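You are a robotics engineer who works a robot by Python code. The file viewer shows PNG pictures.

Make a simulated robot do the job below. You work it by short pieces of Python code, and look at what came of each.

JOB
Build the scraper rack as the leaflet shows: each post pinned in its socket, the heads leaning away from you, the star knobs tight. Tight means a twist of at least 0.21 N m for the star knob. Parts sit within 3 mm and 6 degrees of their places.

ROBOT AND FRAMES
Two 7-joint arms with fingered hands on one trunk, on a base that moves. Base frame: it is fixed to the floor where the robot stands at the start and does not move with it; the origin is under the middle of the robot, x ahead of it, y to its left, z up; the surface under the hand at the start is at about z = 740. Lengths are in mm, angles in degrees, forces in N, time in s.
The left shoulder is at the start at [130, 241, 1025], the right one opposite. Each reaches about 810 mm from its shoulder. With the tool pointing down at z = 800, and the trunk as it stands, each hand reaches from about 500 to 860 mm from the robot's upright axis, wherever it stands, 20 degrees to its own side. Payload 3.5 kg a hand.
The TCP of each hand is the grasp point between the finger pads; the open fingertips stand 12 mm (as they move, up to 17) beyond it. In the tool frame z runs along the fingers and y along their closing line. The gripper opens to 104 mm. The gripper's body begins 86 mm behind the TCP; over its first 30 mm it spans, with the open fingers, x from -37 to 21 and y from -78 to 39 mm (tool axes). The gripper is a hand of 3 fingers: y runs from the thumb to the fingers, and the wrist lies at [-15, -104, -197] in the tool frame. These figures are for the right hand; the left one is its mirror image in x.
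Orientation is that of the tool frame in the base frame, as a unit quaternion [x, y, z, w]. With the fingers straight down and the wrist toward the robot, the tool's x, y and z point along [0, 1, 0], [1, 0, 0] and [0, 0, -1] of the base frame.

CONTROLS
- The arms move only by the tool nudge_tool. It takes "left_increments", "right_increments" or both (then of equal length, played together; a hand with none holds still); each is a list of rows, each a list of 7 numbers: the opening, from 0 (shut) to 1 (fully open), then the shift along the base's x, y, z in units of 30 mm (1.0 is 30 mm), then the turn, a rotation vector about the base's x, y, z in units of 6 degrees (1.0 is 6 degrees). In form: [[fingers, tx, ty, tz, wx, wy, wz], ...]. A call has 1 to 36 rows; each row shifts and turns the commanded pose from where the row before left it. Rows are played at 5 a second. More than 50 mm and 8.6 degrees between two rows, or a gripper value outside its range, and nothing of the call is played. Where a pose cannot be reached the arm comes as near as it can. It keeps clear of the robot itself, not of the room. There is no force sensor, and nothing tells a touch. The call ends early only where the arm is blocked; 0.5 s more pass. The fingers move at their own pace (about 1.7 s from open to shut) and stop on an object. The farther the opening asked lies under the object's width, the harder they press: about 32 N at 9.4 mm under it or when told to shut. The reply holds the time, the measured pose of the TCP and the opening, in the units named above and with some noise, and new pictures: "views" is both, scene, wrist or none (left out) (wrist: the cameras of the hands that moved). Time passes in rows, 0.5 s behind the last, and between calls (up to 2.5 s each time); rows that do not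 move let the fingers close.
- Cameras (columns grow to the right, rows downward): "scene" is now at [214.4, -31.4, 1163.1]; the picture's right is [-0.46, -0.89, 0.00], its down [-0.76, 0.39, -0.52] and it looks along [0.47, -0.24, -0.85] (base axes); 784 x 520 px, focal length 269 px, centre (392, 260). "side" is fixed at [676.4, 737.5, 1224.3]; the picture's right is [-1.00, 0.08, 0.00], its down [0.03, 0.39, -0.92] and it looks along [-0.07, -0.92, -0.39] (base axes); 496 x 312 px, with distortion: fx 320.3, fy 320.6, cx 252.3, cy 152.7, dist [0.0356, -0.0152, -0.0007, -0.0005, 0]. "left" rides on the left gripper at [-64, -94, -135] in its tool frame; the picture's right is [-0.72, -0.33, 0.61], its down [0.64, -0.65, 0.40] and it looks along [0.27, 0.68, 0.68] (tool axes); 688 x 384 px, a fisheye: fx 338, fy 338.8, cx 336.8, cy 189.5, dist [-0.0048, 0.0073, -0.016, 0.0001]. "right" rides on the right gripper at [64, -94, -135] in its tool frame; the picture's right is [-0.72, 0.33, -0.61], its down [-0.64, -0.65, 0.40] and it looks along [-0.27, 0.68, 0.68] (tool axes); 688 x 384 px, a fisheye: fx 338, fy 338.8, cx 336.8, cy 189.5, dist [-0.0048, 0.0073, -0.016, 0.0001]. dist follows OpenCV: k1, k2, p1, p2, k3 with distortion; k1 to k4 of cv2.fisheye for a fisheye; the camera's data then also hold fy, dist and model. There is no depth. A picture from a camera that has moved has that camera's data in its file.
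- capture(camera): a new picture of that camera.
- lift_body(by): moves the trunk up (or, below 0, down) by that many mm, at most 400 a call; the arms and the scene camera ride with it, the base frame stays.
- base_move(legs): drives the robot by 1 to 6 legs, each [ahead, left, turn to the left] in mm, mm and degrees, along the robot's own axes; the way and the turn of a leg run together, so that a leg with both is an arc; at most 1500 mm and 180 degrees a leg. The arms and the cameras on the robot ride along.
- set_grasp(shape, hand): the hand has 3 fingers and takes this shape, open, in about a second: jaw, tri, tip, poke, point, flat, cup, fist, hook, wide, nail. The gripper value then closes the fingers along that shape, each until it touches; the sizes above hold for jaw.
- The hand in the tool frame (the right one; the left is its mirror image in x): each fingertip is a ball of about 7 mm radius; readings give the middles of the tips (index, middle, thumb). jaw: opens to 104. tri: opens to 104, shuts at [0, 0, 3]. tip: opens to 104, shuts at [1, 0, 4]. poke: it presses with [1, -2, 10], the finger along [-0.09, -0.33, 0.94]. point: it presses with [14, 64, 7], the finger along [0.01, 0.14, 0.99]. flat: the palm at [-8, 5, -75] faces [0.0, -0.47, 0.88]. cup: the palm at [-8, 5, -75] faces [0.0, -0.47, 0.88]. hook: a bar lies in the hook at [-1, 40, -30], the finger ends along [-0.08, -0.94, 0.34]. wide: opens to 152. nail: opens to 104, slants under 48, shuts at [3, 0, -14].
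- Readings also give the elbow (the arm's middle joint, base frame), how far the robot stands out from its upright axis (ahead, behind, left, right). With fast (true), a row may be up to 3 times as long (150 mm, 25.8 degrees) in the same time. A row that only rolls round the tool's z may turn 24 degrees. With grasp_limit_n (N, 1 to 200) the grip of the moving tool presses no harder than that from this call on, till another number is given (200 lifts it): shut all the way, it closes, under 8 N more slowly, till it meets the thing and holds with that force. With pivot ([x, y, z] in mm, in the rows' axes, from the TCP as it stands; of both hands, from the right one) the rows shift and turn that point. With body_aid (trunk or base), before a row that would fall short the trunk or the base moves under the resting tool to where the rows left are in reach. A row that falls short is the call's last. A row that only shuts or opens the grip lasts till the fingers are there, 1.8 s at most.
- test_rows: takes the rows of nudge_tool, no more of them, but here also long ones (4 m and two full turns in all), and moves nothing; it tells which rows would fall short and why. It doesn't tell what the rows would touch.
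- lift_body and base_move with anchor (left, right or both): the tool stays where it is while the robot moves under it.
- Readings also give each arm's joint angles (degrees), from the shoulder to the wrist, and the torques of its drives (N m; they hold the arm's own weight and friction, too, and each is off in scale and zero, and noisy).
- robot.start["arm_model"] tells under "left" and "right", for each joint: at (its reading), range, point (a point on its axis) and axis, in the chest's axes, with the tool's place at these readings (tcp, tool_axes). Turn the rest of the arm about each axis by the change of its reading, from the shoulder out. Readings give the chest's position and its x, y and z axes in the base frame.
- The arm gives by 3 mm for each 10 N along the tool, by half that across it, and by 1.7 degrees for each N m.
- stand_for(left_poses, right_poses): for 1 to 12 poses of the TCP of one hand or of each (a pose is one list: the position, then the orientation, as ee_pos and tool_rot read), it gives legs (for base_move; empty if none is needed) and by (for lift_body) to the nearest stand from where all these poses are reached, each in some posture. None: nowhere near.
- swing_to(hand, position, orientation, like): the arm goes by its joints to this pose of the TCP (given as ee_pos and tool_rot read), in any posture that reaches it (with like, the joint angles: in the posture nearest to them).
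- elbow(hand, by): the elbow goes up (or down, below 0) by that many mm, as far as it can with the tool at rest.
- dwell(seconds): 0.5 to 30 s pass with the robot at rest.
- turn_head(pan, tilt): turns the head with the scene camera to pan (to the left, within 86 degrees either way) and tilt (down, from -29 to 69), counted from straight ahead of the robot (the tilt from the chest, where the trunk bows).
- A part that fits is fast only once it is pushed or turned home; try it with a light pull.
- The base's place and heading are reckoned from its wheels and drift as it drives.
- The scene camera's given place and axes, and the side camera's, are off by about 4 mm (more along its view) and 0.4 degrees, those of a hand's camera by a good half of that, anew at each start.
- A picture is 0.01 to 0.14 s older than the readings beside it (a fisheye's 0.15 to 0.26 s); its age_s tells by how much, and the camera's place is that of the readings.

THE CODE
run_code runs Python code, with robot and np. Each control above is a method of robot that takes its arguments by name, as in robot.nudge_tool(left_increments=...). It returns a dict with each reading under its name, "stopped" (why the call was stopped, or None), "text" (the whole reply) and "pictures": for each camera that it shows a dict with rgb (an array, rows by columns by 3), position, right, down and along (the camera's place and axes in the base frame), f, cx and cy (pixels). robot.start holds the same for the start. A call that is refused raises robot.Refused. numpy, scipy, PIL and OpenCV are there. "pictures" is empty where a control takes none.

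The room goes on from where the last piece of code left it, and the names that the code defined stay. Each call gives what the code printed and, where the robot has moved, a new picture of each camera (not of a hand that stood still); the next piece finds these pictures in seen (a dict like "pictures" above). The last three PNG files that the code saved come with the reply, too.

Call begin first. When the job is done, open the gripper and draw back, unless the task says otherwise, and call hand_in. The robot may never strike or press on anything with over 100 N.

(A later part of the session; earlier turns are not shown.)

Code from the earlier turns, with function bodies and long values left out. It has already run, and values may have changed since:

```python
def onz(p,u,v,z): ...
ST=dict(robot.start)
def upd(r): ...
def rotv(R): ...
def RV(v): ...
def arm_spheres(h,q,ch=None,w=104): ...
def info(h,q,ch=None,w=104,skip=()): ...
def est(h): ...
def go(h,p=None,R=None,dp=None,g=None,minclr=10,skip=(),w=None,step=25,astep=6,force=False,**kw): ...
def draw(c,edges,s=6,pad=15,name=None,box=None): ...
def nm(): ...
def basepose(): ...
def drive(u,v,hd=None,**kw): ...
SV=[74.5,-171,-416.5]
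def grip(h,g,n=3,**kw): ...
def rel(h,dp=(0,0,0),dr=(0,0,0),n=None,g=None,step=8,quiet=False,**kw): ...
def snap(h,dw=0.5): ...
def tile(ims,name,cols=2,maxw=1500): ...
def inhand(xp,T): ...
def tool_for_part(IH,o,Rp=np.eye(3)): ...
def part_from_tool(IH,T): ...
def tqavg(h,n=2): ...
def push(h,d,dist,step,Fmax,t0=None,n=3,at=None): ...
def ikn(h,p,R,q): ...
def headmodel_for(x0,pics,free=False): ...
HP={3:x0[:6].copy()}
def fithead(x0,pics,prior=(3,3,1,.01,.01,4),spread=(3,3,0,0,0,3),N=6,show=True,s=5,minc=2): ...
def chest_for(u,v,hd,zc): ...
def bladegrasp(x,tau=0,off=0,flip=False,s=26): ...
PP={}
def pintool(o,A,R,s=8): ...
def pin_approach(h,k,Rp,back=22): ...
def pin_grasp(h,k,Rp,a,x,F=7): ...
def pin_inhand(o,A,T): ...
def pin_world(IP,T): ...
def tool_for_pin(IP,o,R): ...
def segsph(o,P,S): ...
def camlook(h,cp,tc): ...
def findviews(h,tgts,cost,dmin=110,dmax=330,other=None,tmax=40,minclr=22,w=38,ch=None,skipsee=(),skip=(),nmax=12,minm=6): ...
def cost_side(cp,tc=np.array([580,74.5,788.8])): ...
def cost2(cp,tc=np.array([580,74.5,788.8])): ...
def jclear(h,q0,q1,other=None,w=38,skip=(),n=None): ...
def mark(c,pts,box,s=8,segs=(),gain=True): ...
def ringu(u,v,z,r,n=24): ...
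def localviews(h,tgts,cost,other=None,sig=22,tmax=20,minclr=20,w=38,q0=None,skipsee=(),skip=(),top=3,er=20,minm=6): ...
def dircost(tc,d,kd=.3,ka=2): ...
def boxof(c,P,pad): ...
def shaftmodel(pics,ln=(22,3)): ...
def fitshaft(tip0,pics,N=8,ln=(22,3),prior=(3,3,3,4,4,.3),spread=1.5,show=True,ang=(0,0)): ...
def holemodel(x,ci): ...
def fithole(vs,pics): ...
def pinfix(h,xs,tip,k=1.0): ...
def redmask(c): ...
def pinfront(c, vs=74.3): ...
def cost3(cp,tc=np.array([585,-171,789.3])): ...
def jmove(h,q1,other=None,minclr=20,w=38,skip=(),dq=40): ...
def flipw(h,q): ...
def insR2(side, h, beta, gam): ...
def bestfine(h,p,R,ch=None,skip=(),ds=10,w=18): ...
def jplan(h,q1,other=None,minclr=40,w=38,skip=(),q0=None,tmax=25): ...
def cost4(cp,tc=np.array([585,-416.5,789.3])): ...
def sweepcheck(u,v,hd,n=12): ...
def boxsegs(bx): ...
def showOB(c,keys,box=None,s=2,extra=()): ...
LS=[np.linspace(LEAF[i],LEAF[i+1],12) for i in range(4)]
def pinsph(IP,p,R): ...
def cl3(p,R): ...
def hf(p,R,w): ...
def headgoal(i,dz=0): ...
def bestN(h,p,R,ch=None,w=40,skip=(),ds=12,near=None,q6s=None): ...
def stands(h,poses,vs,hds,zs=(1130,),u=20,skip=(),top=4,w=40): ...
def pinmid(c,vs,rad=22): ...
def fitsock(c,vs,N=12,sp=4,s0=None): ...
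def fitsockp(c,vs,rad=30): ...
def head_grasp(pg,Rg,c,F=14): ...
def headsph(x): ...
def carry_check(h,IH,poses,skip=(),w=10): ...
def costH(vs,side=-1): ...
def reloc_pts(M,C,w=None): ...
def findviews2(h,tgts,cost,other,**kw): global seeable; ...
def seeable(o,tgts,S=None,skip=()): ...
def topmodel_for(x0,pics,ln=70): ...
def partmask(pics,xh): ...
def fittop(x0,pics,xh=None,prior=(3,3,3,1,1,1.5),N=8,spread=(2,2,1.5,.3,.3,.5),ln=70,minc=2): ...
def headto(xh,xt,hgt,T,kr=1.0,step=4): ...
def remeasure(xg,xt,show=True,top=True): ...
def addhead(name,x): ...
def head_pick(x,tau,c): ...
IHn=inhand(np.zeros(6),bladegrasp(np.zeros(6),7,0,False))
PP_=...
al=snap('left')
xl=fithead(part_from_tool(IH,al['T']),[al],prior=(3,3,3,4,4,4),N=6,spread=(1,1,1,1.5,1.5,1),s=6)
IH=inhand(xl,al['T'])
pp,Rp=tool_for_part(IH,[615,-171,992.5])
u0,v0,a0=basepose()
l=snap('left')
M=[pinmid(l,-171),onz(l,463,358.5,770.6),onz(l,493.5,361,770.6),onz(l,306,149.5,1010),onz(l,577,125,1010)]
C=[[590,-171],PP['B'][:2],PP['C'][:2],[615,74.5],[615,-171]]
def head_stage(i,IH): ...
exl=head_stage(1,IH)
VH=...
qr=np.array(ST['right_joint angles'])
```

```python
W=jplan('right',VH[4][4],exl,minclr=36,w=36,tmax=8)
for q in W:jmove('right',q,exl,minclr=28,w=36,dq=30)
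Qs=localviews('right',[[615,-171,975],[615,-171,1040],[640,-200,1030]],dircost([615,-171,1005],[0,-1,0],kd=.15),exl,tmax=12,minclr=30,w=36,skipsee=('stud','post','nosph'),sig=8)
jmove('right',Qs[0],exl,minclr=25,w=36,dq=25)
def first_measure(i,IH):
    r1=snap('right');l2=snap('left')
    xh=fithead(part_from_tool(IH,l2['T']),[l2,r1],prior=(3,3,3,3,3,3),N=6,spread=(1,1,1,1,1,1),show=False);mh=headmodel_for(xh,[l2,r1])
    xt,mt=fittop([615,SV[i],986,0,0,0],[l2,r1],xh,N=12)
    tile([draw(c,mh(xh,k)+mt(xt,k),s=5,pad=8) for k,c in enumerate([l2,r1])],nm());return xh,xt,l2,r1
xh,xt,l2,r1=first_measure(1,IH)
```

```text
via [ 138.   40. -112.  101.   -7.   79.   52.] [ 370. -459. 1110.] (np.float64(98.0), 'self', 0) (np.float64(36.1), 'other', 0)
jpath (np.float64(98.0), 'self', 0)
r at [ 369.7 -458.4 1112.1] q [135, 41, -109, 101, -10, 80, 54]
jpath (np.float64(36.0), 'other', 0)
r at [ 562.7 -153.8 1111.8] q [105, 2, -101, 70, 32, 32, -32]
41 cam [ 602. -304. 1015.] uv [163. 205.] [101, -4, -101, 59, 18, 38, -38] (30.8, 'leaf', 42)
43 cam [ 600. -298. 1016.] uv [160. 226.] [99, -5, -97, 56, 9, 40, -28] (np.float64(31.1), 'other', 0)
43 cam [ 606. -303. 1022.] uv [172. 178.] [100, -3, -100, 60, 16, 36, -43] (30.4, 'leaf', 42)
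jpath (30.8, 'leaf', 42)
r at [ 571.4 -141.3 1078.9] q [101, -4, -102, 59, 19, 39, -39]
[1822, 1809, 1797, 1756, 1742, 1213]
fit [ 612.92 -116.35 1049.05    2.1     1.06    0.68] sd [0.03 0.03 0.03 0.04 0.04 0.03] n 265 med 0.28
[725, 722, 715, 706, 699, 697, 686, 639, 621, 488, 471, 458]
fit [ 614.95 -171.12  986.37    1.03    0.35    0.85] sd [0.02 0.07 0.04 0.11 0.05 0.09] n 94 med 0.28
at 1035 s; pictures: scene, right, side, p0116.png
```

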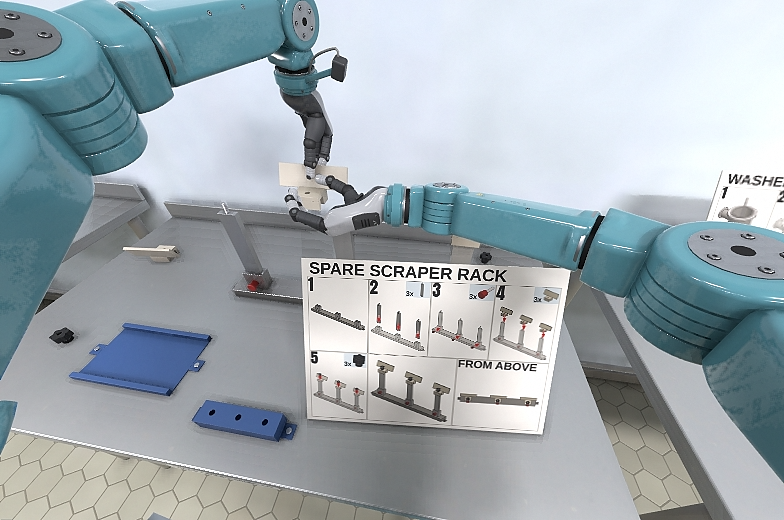

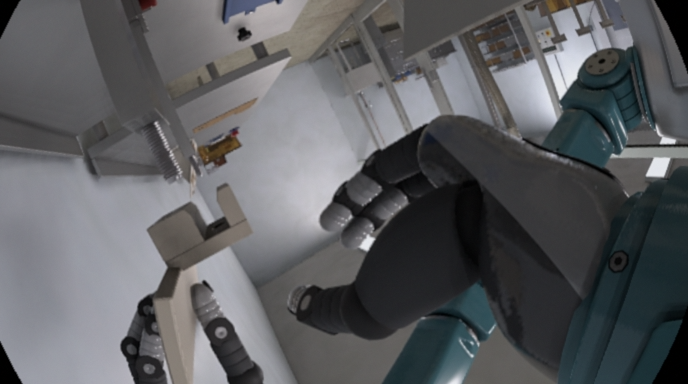

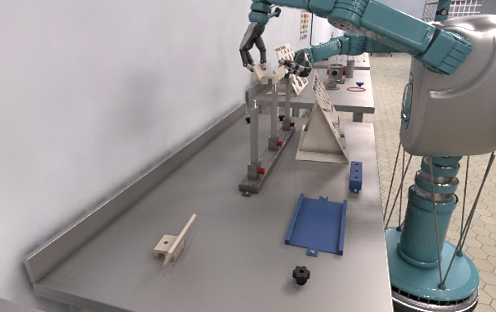

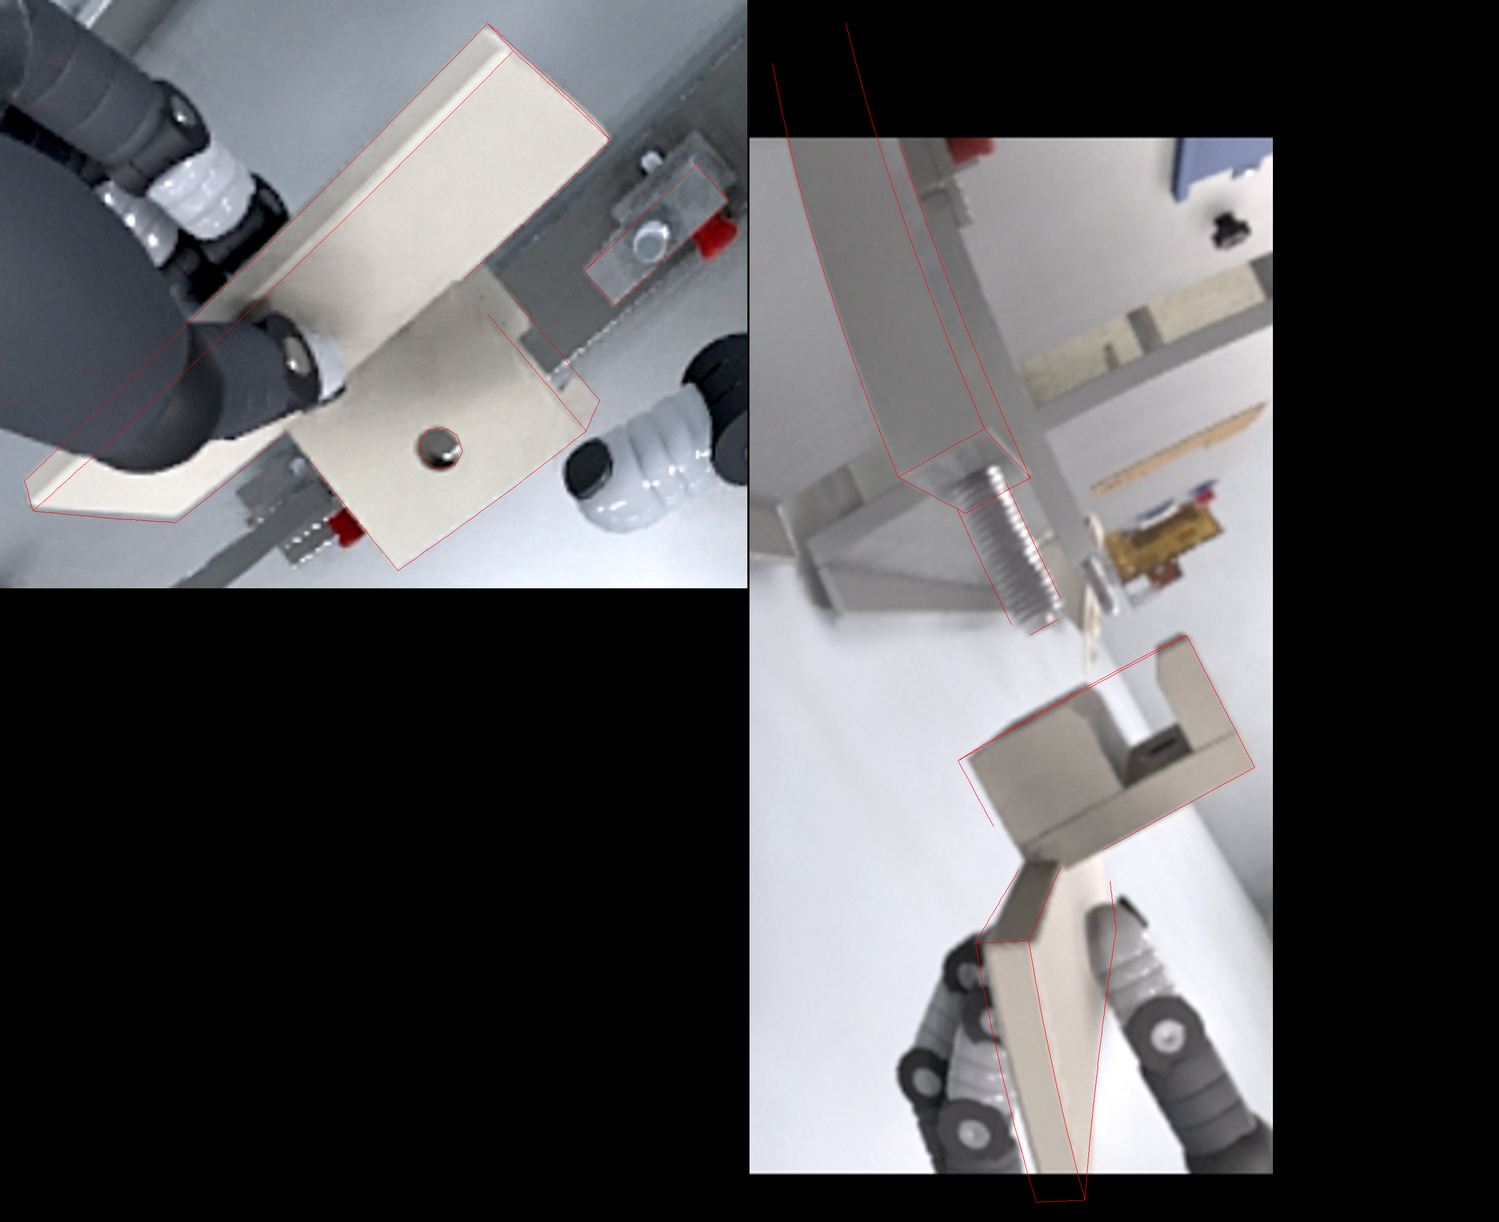

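```python
xg=headto(xh,xt,56,l2['T'],step=6,kr=.8)
xh,xt2,l3,r3=remeasure(xg,xt,show=False)
xg=headto(xh,xt2,33,l3['T'],kr=.6)
xh,xt3,l4,r4=remeasure(xg,xt2)
```

```text
l at [ 654.  -169.7 1062.8] w 2.8 tq [15.36, -1.04, 4.04, -1.24, -0.12, 0.22, 0.06]
[1529, 1496, 1418]
fit [ 615.29 -172.14 1042.21   -1.3     1.52   -0.17] sd [0.03 0.03 0.02 0.04 0.04 0.04] n 244 med 0.26
[503, 501, 500]
fit [ 615.02 -171.09  986.29    0.87    0.45    0.88] sd [0.03 0.17 0.05 0.08 0.05 0.07] n 65 med 0.32
head rel. to post [-0.17 -0.21 55.93] [-2.2  1.1 -1. ]
l at [ 654.3 -169.8 1040.2] w 2.9 tq [14.5, -0.43, 4.4, -1.32, -0.21, 0.22, 0.04]
[2206, 2204, 1711]
fit [ 614.47 -170.83 1019.      1.97    0.93    1.03] sd [0.01 0.02 0.02 0.03 0.02 0.02] n 336 med 0.27
[320, 320, 320]
fit [ 614.59 -170.98  986.49    0.8    -0.16    1.  ] sd [0.05 0.19 0.06 0.1  0.08 0.07] n 43 med 0.12
head rel. to post [-0.03  0.61 32.51] [1.2 1.1 0. ]
at 1041 s; pictures: scene, left, side, p0117.png
```

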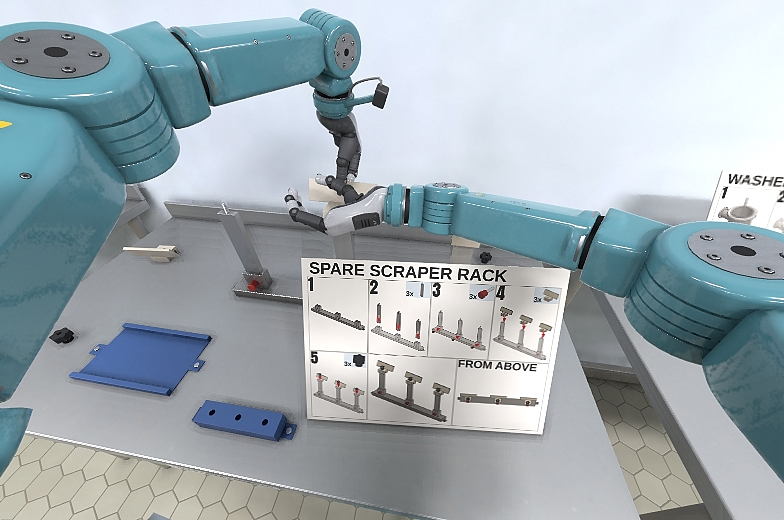

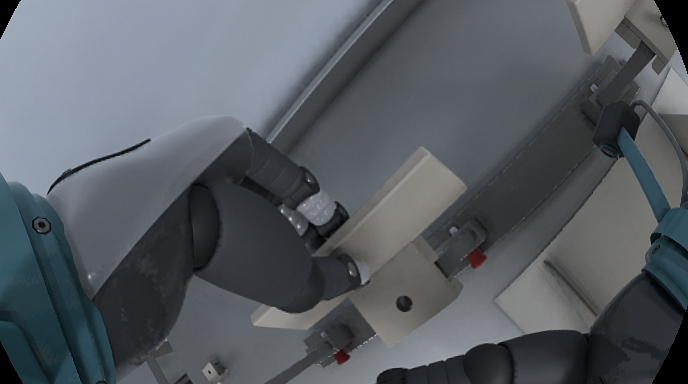

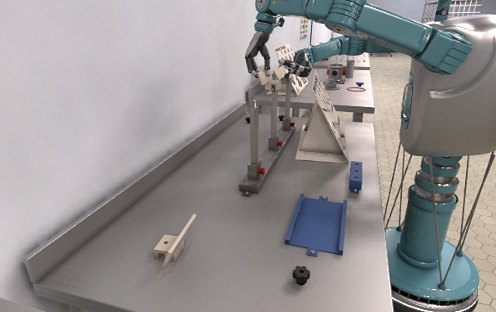

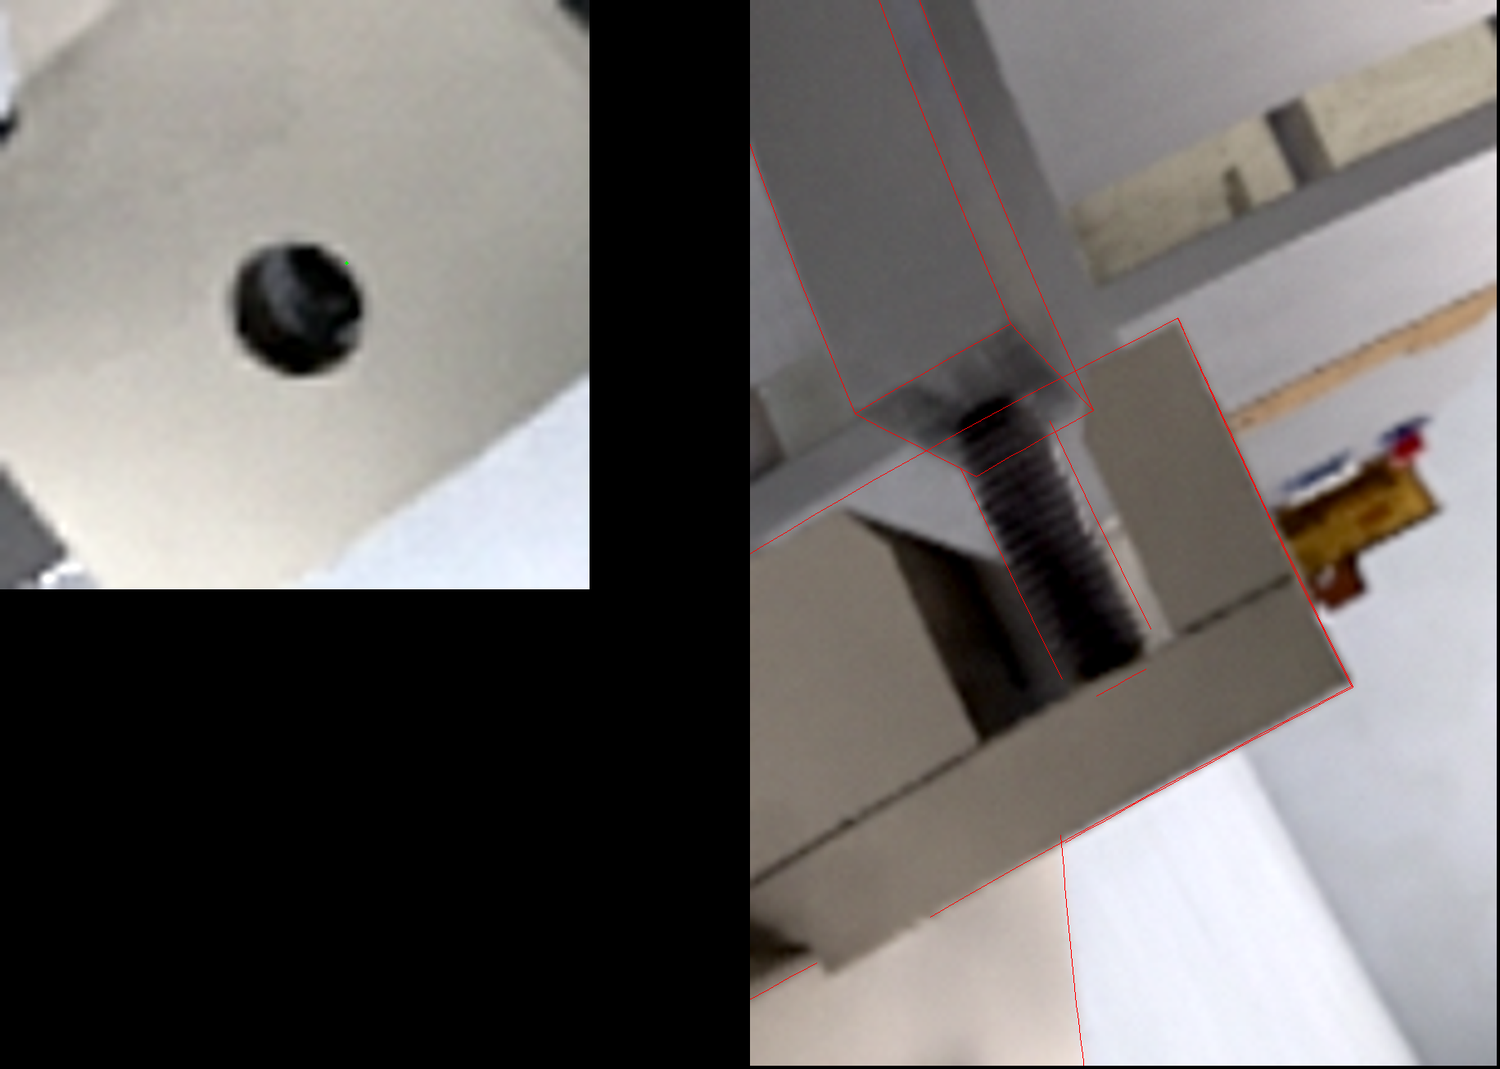

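```python
rel('left',[0,-.4,0],n=1)
t0=tqavg('left');dn=-RV(xt[3:6])[:,2]
s,F=push('left',dn,22,2,3,t0)
if s>21:s2_,F=push('left',dn,9,1.5,3,t0)
l=snap('left');r=snap('right');hole=xh[:3]+dn*26.5;bxH=boxof(r,[hole,hole-[0,0,40],hole+[45,0,40],hole-[20,0,0]],22)
tile([mark(l,[],boxof(l,[hole],36),10),mark(r,[],bxH,5)],nm())
```

```text
l at [ 654.1 -171.  1040.2] w 2.9 tq [15.16, -1.1, 4.52, -1.76, -0.12, 0.13, 0.03]
2.0 [ 654.3 -170.  1037.6] F [ 0.  -0.1 -0.3] w 2.6
4.0 [ 653.1 -170.1 1035.7] F [ 0.3 -0.  -0.7] w 2.6
6.0 [ 653.6 -169.7 1033.2] F [ 0.3 -0.3 -0.9] w 2.6
8.0 [ 653.5 -169.8 1031.6] F [ 0.5  0.1 -0.8] w 2.6
10.0 [ 653.8 -169.9 1029.2] F [ 0.2 -0.2 -1.1] w 2.6
12.0 [ 654.1 -169.8 1028. ] F [-0.  -0.3 -1.4] w 2.6
14.0 [ 653.8 -170.3 1025.1] F [-0.  -0.3  0.7] w 2.7
16.0 [ 653.9 -171.2 1024.6] F [-0.  -0.2 -1.4] w 2.7
18.0 [ 654.  -170.2 1020.8] F [ 0.2 -0.2 -0.6] w 2.7
20.0 [ 653.7 -170.6 1020. ] F [ 0.2 -0.  -1.3] w 2.7
22.0 [ 653.3 -170.2 1016.6] F [-0.3 -0.2 -0.2] w 2.7
1.5 [ 653.7 -170.  1016. ] F [ 0.3 -0.3 -1.5] w 2.7
3.0 [ 653.6 -170.1 1014. ] F [-0.  -0.2 -1.3] w 2.7
4.5 [ 653.9 -170.8 1013.9] F [-0.1  0.1 -2.2] w 3.1
6.0 [ 653.4 -170.9 1013.2] F [-1.3 -0.5 -5.4] w 3.1
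at 1057 s; pictures: scene, left, side, p0118.png
```

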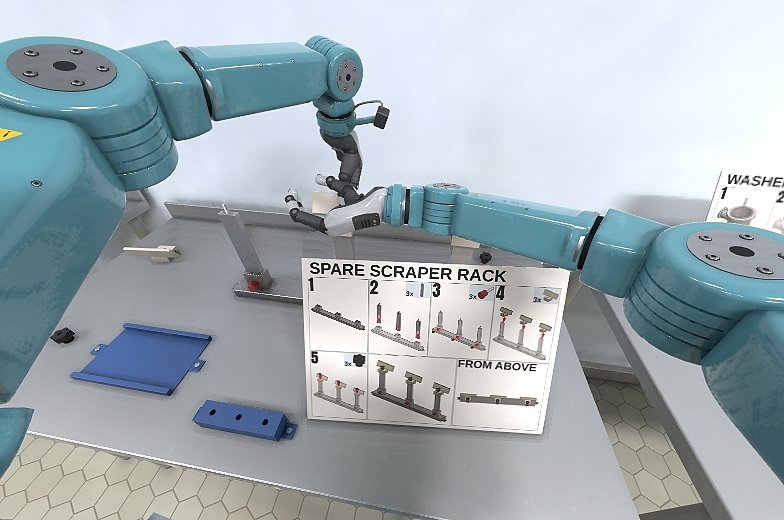

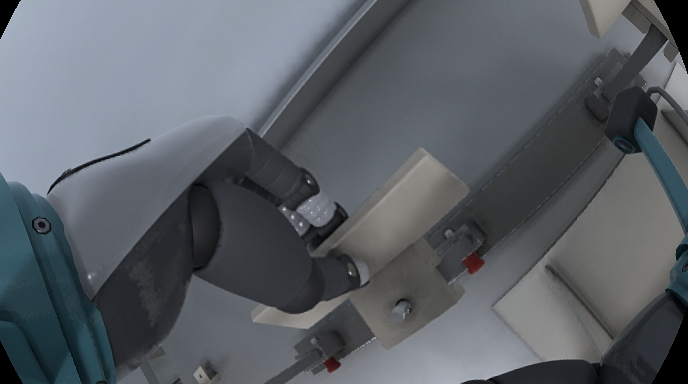

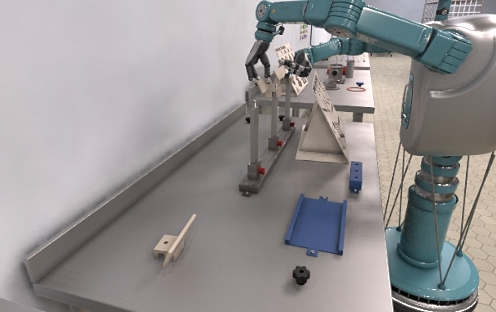

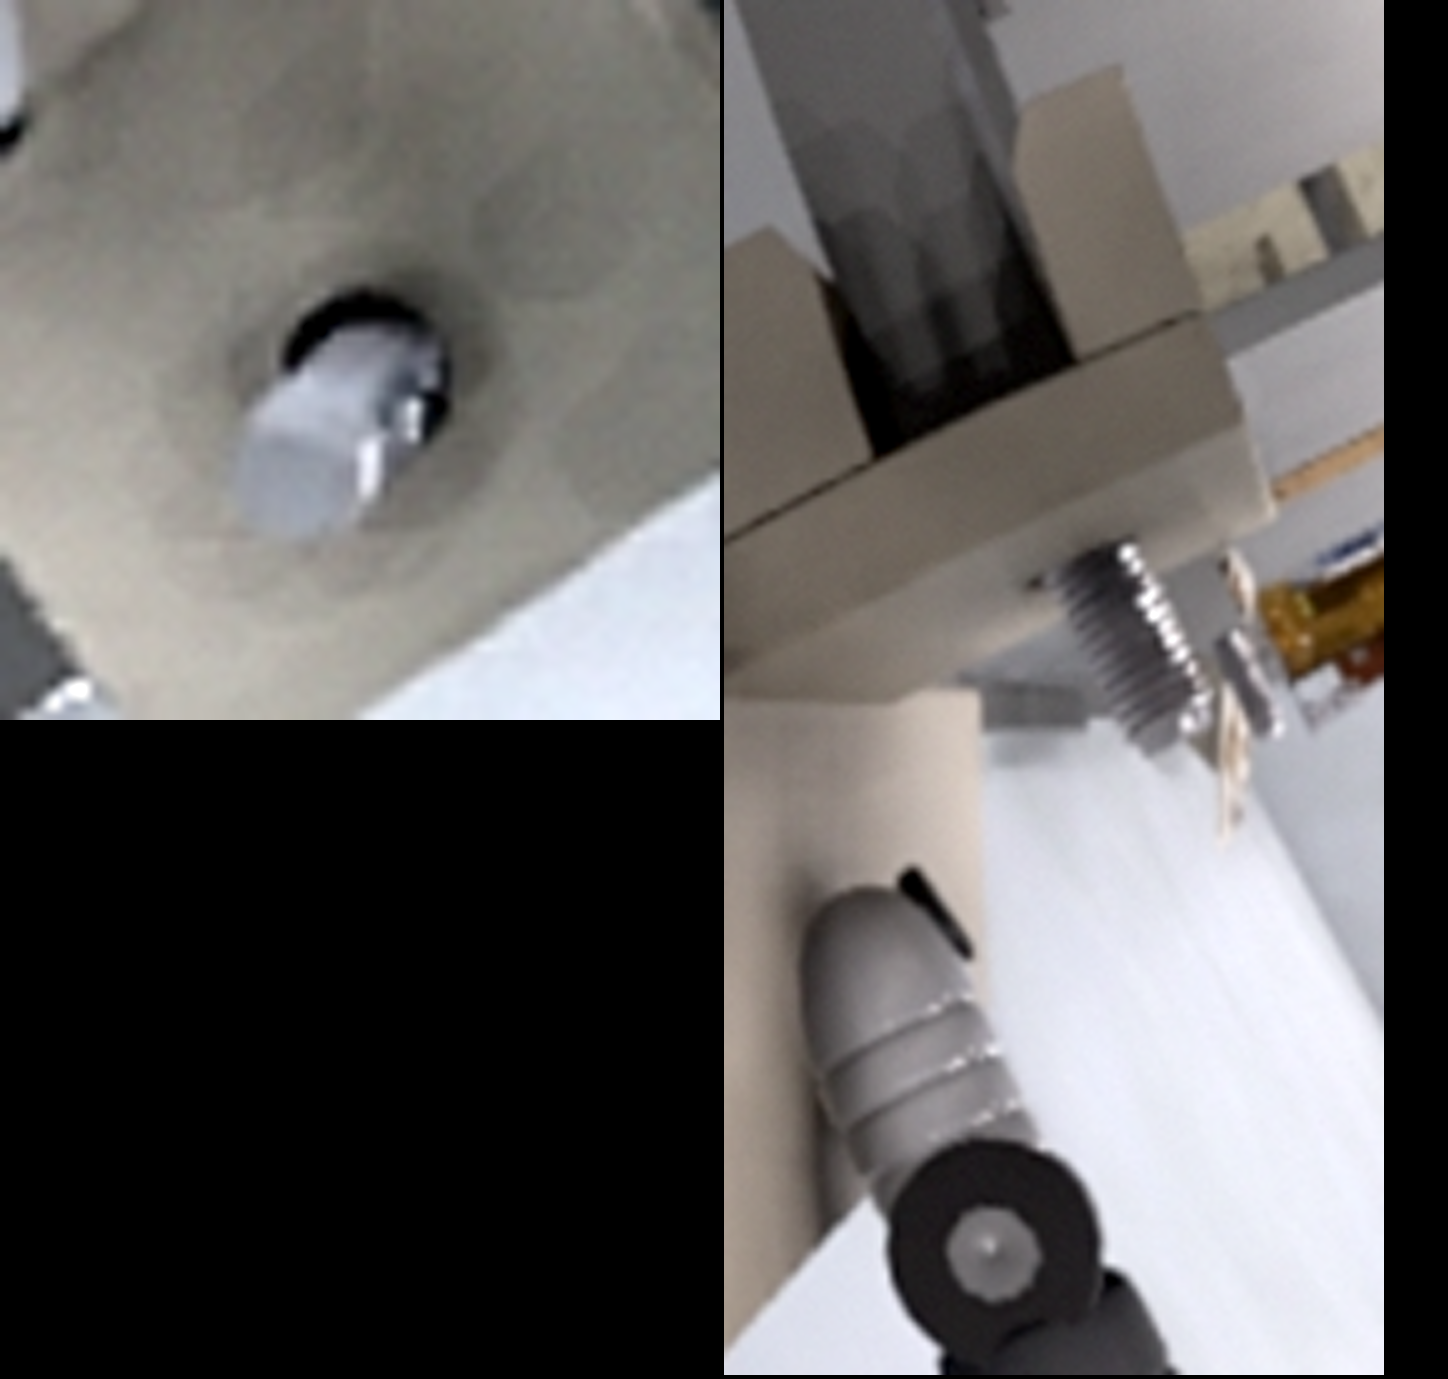

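```python
rel('left',-dn*1.8,n=2)
grip('left',30/104,n=4)
p,R=est('left');rel('left',-R[:,2]*45,step=6)
r2=snap('right');l=snap('left')
xh2=fithead(np.r_[hole,xt[3:6]],[l,r2],prior=(2,2,2,2,2,2),N=3,spread=(.7,.7,.7,.5,.5,.5),show=False)
addhead('hd2',np.array([615,-171,992.4,0,0,.5]))
jmove('right',VH[4][4],exl,minclr=22,w=36,dq=25)
jmove('right',W[0],exl,minclr=28,w=36,dq=30);jmove('right',qr,exl,minclr=28,w=36,dq=40)
go('left',dp=[-60,60,80],w=30,minclr=10,step=15)
for tau in(0,8):
    p,R=bladegrasp(HP[1],tau,0,False);p2,R2=bladegrasp(headgoal(0),tau,0,False);print('tau',tau)
    stands('left',[(p,R),(p+[0,0,150],R),(p2,R2),(p2+[0,0,60],R2)],range(-100,401,50),(-10,-20,-30,-40),(1130,),u=15,skip=('head1',),top=3)
```

```text
l at [ 653.7 -170.7 1013.8] w 2.8 tq [14.64, -1.53, 4.04, -1.68, 0.04, -0.01, -0.01]
l width 27.5 tips [[-5.7, 21.2, 4.2], [10.3, 21.3, 3.2], [0.2, -22.8, 3.1]] None
l at [ 671.9 -176.7 1053.2] w 27.5 tq [15.11, -0.93, 2.88, -1.42, -0.14, 0.09, -0.01]
[1242, 1016, 893]
fit [ 616.43 -172.28  993.92    3.65   -0.68    0.61] sd [0.03 0.03 0.03 0.04 0.05 0.04] n 162 med 0.23
jpath (np.float64(30.8), 'other', 0)
r at [ 560.8 -155.3 1111.8] q [106, 2, -102, 71, 34, 32, -33]
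jpath (np.float64(36.3), 'other', 0)
r at [ 372.5 -456.8 1110.4] q [139, 39, -115, 101, -6, 79, 50]
jpath (np.float64(99.2), 'self', 0)
r at [ 426.8 -609.  1131.8] q [140, 69, -116, 98, -11, 69, 105]
l at [ 612.9 -115.2 1133.3] err [-0.3  0.1  1. ] [-0.  -0.1 -0. ] w 27.5 q [135, 30, -110, 57, 104, -97, 25] clr (21.8, 'hd2_1', 0)
tau 0
71 (15, 200, -20, 1130) trunk 70.0
     q=[87, 56, -88, 69, 94, -87, -143] m=28 hand=(26.9, 'table', 7) arm=(174.0, 'wall', 14) self=230 el=[ 442.  549. 1076.]
     q=[128, 55, -126, 73, 116, -91, -143] m=21 hand=(173.4, 'wall', 26) arm=(174.0, 'wall', 14) self=228 el=[ 436.  550. 1196.]
     q=[118, 8, -99, 46, 95, -89, 57] m=26 hand=(7.1, 'stud1', 14) arm=(178.6, 'stud1', 13) self=101 el=[ 467.  307. 1202.]
     q=[128, 1, -119, 34, 118, -89, 48] m=24 hand=(65.3, 'stud1', 14) arm=(218.7, 'wall', 14) self=86 el=[ 441.  280. 1245.]
71 (15, 150, -20, 1130) trunk 70.0
     q=[81, 60, -79, 66, -90, 90, 31] m=25 hand=(27.1, 'table', 7) arm=(174.0, 'wall', 14) self=239 el=[ 426.  519. 1068.]
     q=[128, 60, -124, 71, -68, 94, 32] m=21 hand=(173.3, 'wall', 26) arm=(174.0, 'wall', 14) self=241 el=[ 423.  524. 1185.]
     q=[119, 19, -100, 60, 95, -88, 60] m=27 hand=(7.1, 'stud1', 14) arm=(179.7, 'stud1', 13) self=132 el=[ 477.  316. 1208.]
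     q=[129, 15, -109, 52, 107, -90, 54] m=25 hand=(65.3, 'stud1', 14) arm=(218.7, 'wall', 14) self=122 el=[ 459.  298. 1251.]
69 (15, 50, -10, 1130) trunk 86.6
     q=[90, 44, -93, 38, -85, 89, 9] m=26 hand=(27.1, 'table', 7) arm=(174.0, 'wall', 14) self=202 el=[ 412.  415. 1075.]
     q=[121, 45, -128, 46, -61, 95, 10] m=19 hand=(173.2, 'wall', 26) arm=(174.0, 'wall', 14) self=203 el=[ 405.  424. 1184.]
     q=[119, 18, -100, 59, 97, -86, 50] m=29 hand=(7.1, 'stud1', 14) arm=(179.0, 'stud1', 13) self=128 el=[ 442.  285. 1208.]
     q=[128, 13, -109, 51, 108, -88, 44] m=27 hand=(65.3, 'stud1', 14) arm=(218.7, 'wall', 14) self=118 el=[ 427.  265. 1250.]
tau 8
72 (15, 150, -20, 1130) trunk 70.0
     q=[77, 62, -73, 65, -87, 89, 22] m=26 hand=(26.3, 'table', 0) arm=(176.7, 'wall', 14) self=244 el=[ 417.  530. 1063.]
     q=[127, 63, -122, 70, -65, 93, 24] m=22 hand=(176.0, 'wall', 26) arm=(176.7, 'wall', 14) self=248 el=[ 415.  536. 1179.]
     q=[124, 12, -112, 53, 102, -88, 53] m=27 hand=(7.1, 'stud1', 14) arm=(178.7, 'stud1', 13) self=113 el=[ 466.  281. 1226.]
     q=[131, 7, -120, 44, -66, 91, -134] m=24 hand=(65.5, 'stud1', 14) arm=(218.7, 'wall', 14) self=103 el=[ 446.  261. 1258.]
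68 (15, 50, -10, 1130) trunk 86.6
     q=[89, 44, -89, 33, -81, 90, -1] m=25 hand=(26.3, 'table', 0) arm=(176.7, 'wall', 14) self=203 el=[ 410.  416. 1071.]
     q=[119, 46, -125, 42, -57, 97, 2] m=18 hand=(175.9, 'wall', 26) arm=(176.7, 'wall', 14) self=206 el=[ 403.  430. 1177.]
     q=[124, 11, -112, 54, 103, -86, 45] m=29 hand=(7.1, 'stud1', 14) arm=(178.8, 'stud1', 13) self=111 el=[ 435.  253. 1228.]
     q=[131, 6, -120, 45, 115, -89, 38] m=26 hand=(65.3, 'stud1', 14) arm=(218.6, 'wall', 14) self=101 el=[ 419.  230. 1261.]
67 (15, 100, -10, 1130) trunk 86.6
     q=[92, 45, -96, 44, -76, 86, 9] m=29 hand=(26.3, 'table', 0) arm=(176.7, 'wall', 14) self=204 el=[ 411.  469. 1081.]
     q=[117, 47, -115, 51, -63, 96, 13] m=19 hand=(176.0, 'wall', 26) arm=(176.7, 'wall', 14) self=207 el=[ 403.  481. 1174.]
     q=[121, 1, -111, 40, 104, -88, 43] m=24 hand=(7.1, 'stud1', 14) arm=(176.9, 'stud1', 13) self=82 el=[ 431.  247. 1215.]
     q=[124, -6, -107, 24, 103, -96, 34] m=17 hand=(65.3, 'stud1', 14) arm=(218.6, 'wall', 14) self=68 el=[ 416.  215. 1227.]
at 1072 s; pictures: scene, right, left, side
```

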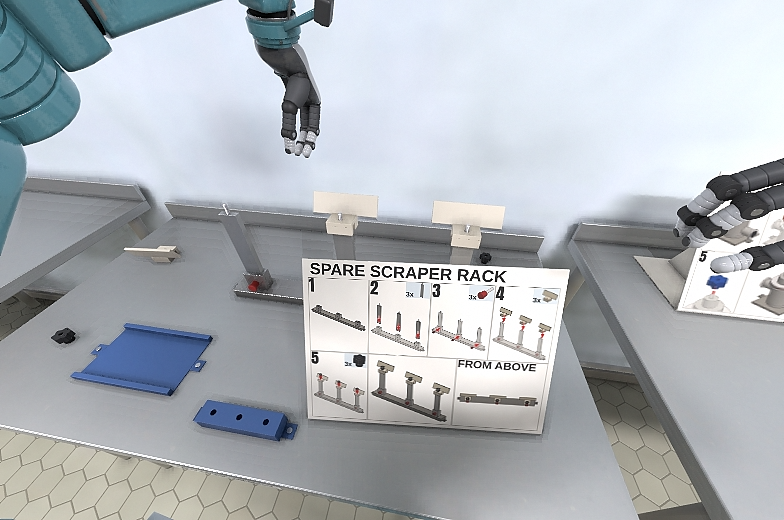

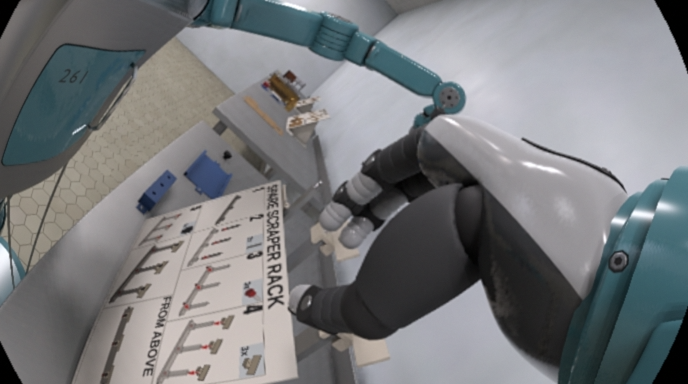

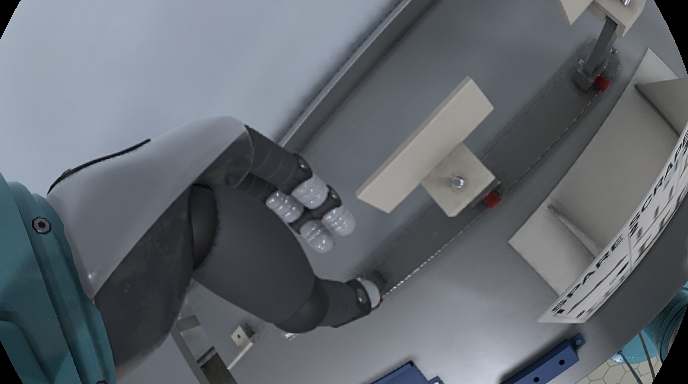

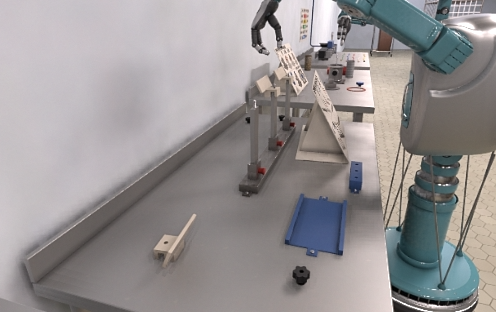

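```python
pg,Rg=bladegrasp(HP[1],0,0,False);pp,Rp=bladegrasp(headgoal(0),0,0,False)
for v,hd in((130,-14),(170,-18)):
    ch=chest_for(15,v,hd,1130);print('STAND',v,hd)
    for s6 in(-1,1):
        q,s=bestN('left',pg,Rg,ch,skip=('head1',),q6s=s6);print('  pick',round(s),info('left',q,ch,w=10,skip=('head1',)))
    q,s=bestN('left',pp+[0,0,50],Rp,ch,q6s=-1);print('  place',round(s),info('left',q,ch,w=10))
    V_=findviews2('right',[[615,74.5,975],[615,74.5,1040],[640,45,1030]],costH(74.5),np.vstack([arm_spheres('left',q,ch,10),headsph(headgoal(0,30))+[0,0,0,-6],headsph(headgoal(0,0))+[0,0,0,-6]]),ch=ch,tmax=15,dmin=90,dmax=220,nmax=4,w=36,minclr=24)
```

```text
STAND 130 -14
  pick 68 q=[86, 50, -85, 57, 91, -90, -154] m=18 hand=(33.1, 'table', 7) arm=(174.0, 'wall', 14) self=216 el=[ 419.  496. 1069.]
  pick 75 q=[95, 50, -102, 57, -79, 84, 25] m=31 hand=(33.2, 'table', 7) arm=(174.0, 'wall', 14) self=216 el=[ 425.  493. 1091.]
  place 75 q=[126, 7, -109, 44, 108, -88, 48] m=27 hand=(52.7, 'stud1', 14) arm=(218.7, 'wall', 14) self=99 el=[ 439.  280. 1241.]
0 36 cam [ 614.  -29. 1009.] tcp [ 574.  141. 1037.] z [0.42 0.83 0.37] q=[114, 10, -127, 76, -138, -49, 96] m=20 hand=(36.6, 'stud1', 18) arm=(27.9, 'leaf', 13) self=109 el=[ 332. -225. 1173.]
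1 52 cam [ 625.  -32. 1016.] tcp [ 555.  103. 1107.] z [0.27 0.89 0.38] q=[107, 7, -118, 51, 34, 88, -41] m=27 hand=(26.3, 'hd2_1', 26) arm=(27.0, 'hd2_1', 14) self=103 el=[ 340. -208. 1140.]
2 60 cam [591. -19. 984.] tcp [ 595.  131. 1078.] z [0.63 0.54 0.56] q=[48, -10, -21, 83, -84, 60, -12] m=13 hand=(37.2, 'leaf', 26) arm=(27.6, 'leaf', 12) self=33 el=[ 253. -113.  902.]
3 61 cam [ 587.  -33. 1009.] tcp [ 579.  143. 1029.] z [0.42 0.73 0.54] q=[45, -9, -23, 87, -102, 65, -37] m=14 hand=(37.8, 'leaf', 26) arm=(32.6, 'leaf', 13) self=29 el=[ 241. -116.  892.]
tried 17
STAND 170 -18
  pick 75 q=[86, 55, -86, 65, 92, -88, -147] m=25 hand=(33.1, 'table', 7) arm=(174.0, 'wall', 14) self=228 el=[ 431.  529. 1073.]
  pick 75 q=[86, 55, -86, 65, -88, 88, 33] m=27 hand=(33.3, 'table', 7) arm=(174.0, 'wall', 14) self=228 el=[ 431.  529. 1073.]
  place 75 q=[126, 6, -109, 42, 107, -89, 51] m=26 hand=(52.7, 'stud1', 14) arm=(218.7, 'wall', 14) self=99 el=[ 449.  289. 1239.]
0 44 cam [ 601.  -28. 1010.] tcp [ 565.  134. 1073.] z [0.47 0.85 0.24] q=[114, 8, -124, 65, 37, 68, -48] m=23 hand=(54.0, 'hd2_1', 27) arm=(46.7, 'leaf', 13) self=104 el=[ 310. -197. 1170.]
1 51 cam [ 606.  -28. 1026.] tcp [ 593.  144. 1063.] z [0.58 0.79 0.18] q=[111, 11, -114, 69, 21, 50, -44] m=33 hand=(49.2, 'stud1', 19) arm=(59.9, 'leaf', 12) self=111 el=[ 307. -208. 1162.]
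2 52 cam [ 600.  -39. 1007.] tcp [ 579.  124. 1073.] z [0.54 0.81 0.24] q=[107, 13, -111, 66, 24, 60, -41] m=36 hand=(44.3, 'hd2_1', 27) arm=(34.8, 'leaf', 12) self=119 el=[ 304. -220. 1140.]
3 60 cam [ 585.  -71. 1020.] tcp [ 564.  101. 1057.] z [0.55 0.8  0.26] q=[113, 19, -117, 79, 25, 50, -58] m=30 hand=(31.4, 'leaf', 26) arm=(32.5, 'leaf', 14) self=135 el=[ 284. -250. 1166.]
tried 13
at 1072 s; pictures: none, as the robot has not moved
```

```python
print(sweepcheck(15,165,-18))
drive(15,165,-18);print(basepose())
r=upd(robot.turn_head(pan=15,tilt=45));l=snap('left')
tile([showOB(l,['post2','sock2','post1','sock1','head1_0','head1_1','cradle','knob1'],None,2,LS)],nm(),cols=1)
```

```text
{'left': (85.9, 'hd2_1', 0), 'right': (110.0, 'leaf', 14), 'trunk': 75.0}
l p [ 665.7  261.5 1132.2] z [-0.393, 0.218, -0.893] y [0.881, -0.19, -0.434] w 27.5 q [135, 30, -110, 57, 104, -97, 25] el [ 448.  415. 1276.]
r p [ 372.7 -178.3 1131.1] z [0.201, 0.503, -0.841] y [0.224, 0.812, 0.539] w 36.8 q [135, 70, -112, 98, -13, 69, 105] el [  48. -379. 1197.]
base [ 17. 172.] -18.5 chest [  86.  150. 1135.] t 1075.9
(np.float64(17.48122033987262), np.float64(172.07379820275594), np.float64(-18.548060739814378))
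at 1077 s; pictures: scene, right, left, side, p0119.png
```

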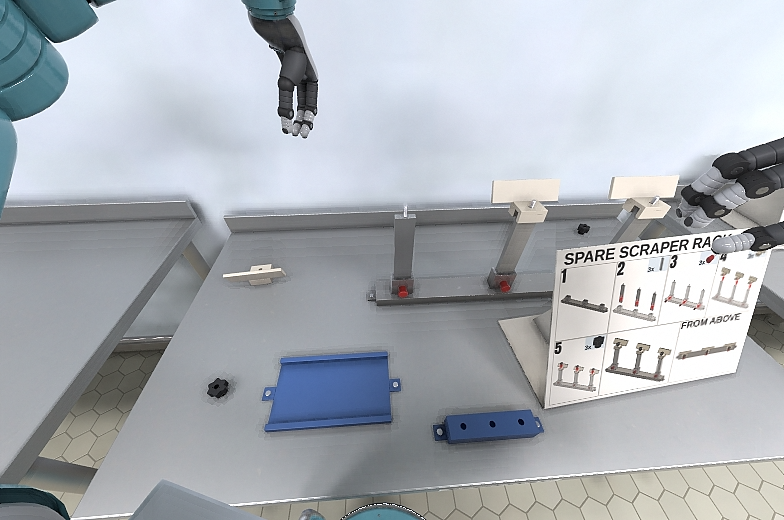

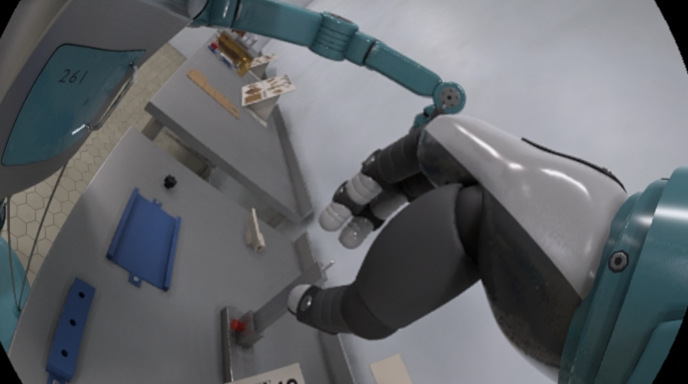

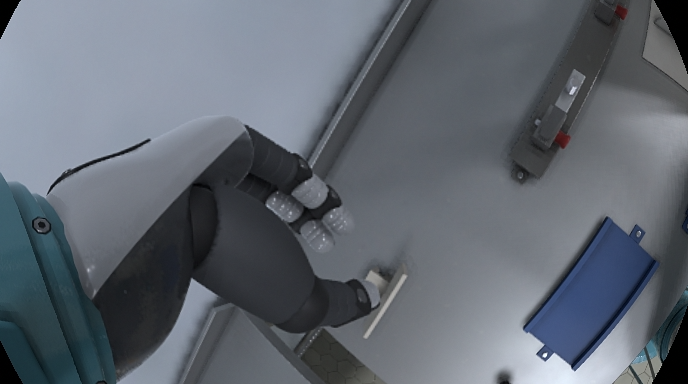

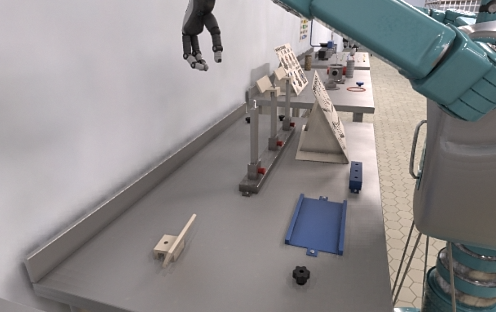

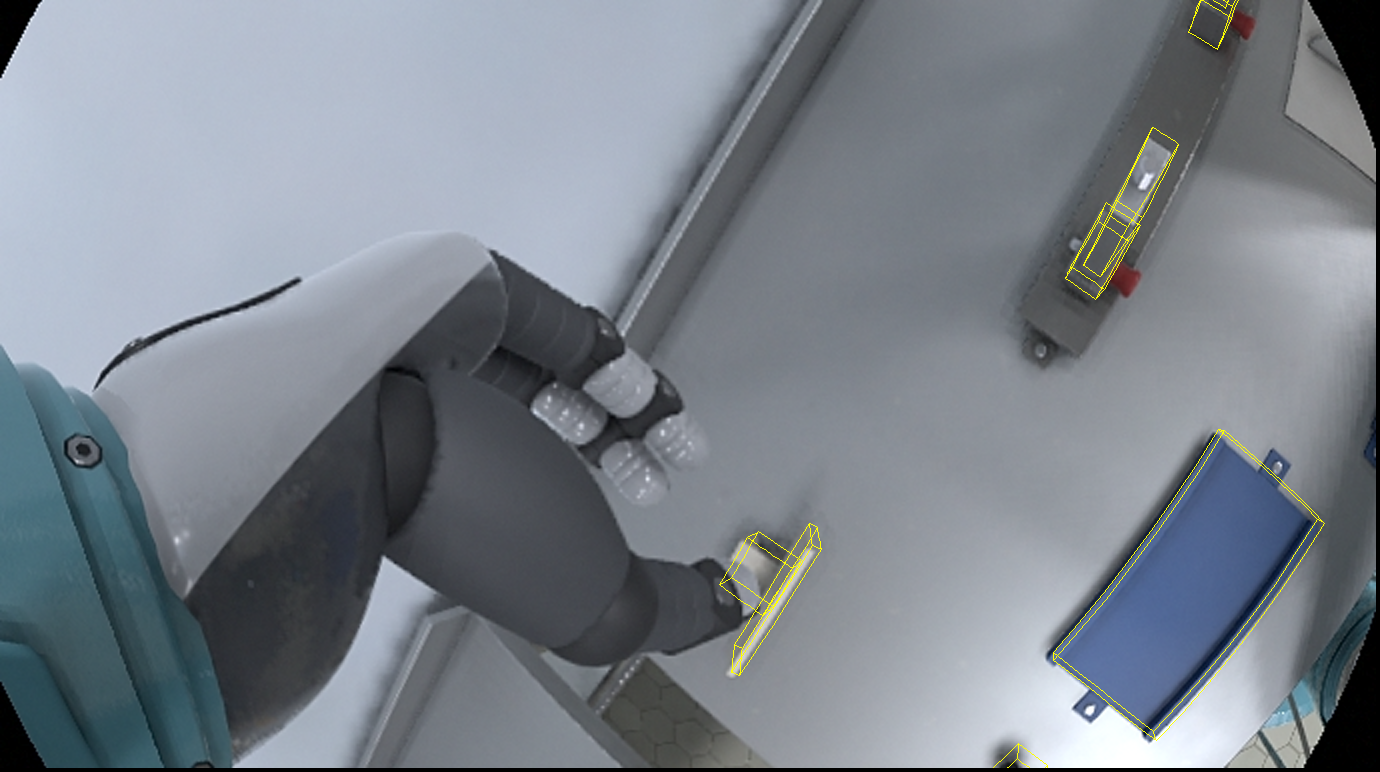

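```python
import inspect
l=snap('left')
print(pinmid(l,74.5))
s=fitsockp(l,74.5);print(s)
```

```text
[590.95  80.35 789.3 ]
[(259, [1.1, 5.3, 0.0]), (259, [1.1, 5.3, 0.0]), (259, [1.1, 5.4, 0.0]), (259, [1.1, 5.4, 0.0]), (259, [1.1, 5.4, 0.0])]
(array([616.1 ,  79.85, 816.62]), array([[[152, 162, 174],
        [152, 162, 174],
        [152, 162, 174],
        ...,
        [ 79,  83,  86],
        [ 78,  82,  85],
        [ 77,  81,  84]],

       [[152, 162, 174],
        [152, 162, 174],
        [152, 162, 174],
        ...,
        [ 79,  83,  86],
        [ 78,  82,  85],
        [ 77,  81,  84]],

       [[152, 162, 174],
        [152, 162, 174],
        [152, 162, 174],
        ...,
        [ 80,  84,  86],
        [ 79,  83,  85],
        [ 77,  81,  84]],

       ...,

       [[ 46,  53,  62],
        [ 46,  53,  62],
        [ 46,  53,  62],
        ...,
        [186, 193, 201],
        [186, 193, 201],
        [186, 193, 201]],

       [[ 46,  53,  62],
        [ 46,  53,  62],
        [ 46,  53,  62],
        ...,
        [186, 193, 201],
        [186, 193, 201],
        [186, 193, 201]],

       [[ 46,  53,  62],
        [ 46,  53,  62],
        [ 46,  53,  62],
        ...,
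        [186, 193, 201],
        [186, 193, 201],
        [186, 193, 201]]], shape=(684, 594, 3), dtype=uint8))
at 1078 s; pictures: scene, side
```

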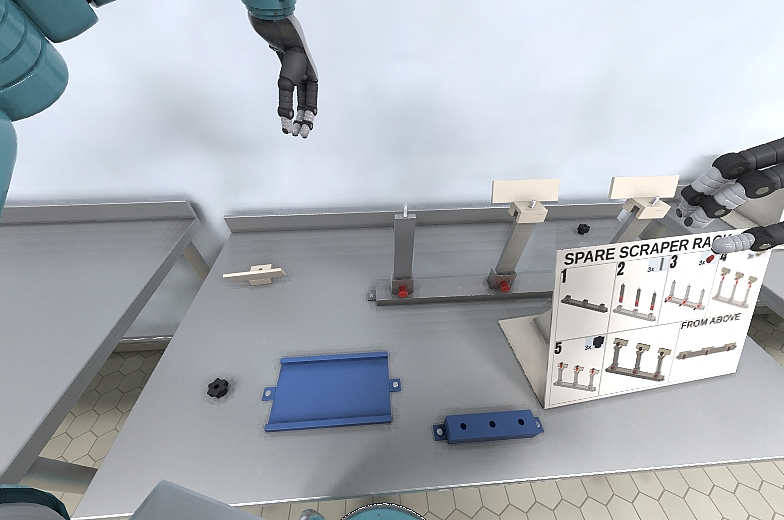

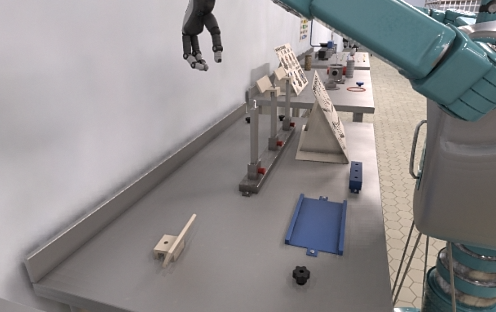

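```python
s1,im1=s
s2,im2=fitsockp(l,-171);print(s2,pinmid(l,-171))
try:
    s3,im3=fitsockp(l,-416.5);print(s3)
except Exception as e: print(e);im3=im2
tile([im1,im2,im3],nm(),cols=3)
from PIL import Image
Image.fromarray(l['rgb']).save('/tmp/l_full.png')
```

```text
[(66, [0.4, 11.7, 0.0]), (49, [0.3, 5.4, 0.0]), (49, [0.3, 5.4, 0.0]), (49, [0.3, 5.4, 0.0]), (49, [0.3, 5.4, 0.0])]
[ 615.39 -159.28  816.62] [ 589.57 -165.37  789.3 ]
code176:4: RuntimeWarning: invalid value encountered in scalar divide
  return onz(c,(w_*xx).sum()/w_.sum(),(w_*yy).sum()/w_.sum(),789.3)
[(33, [254.9, 755.4, -0.0]), (33, [254.9, 755.4, -0.0]), (33, [255.0, 755.4, -0.0]), (27, [260.3, 757.8, 0.0]), (27, [260.3, 757.7, 0.0])]
[869.94 338.88 816.59]
at 1078 s; pictures: p0120.png, l_full.png
```

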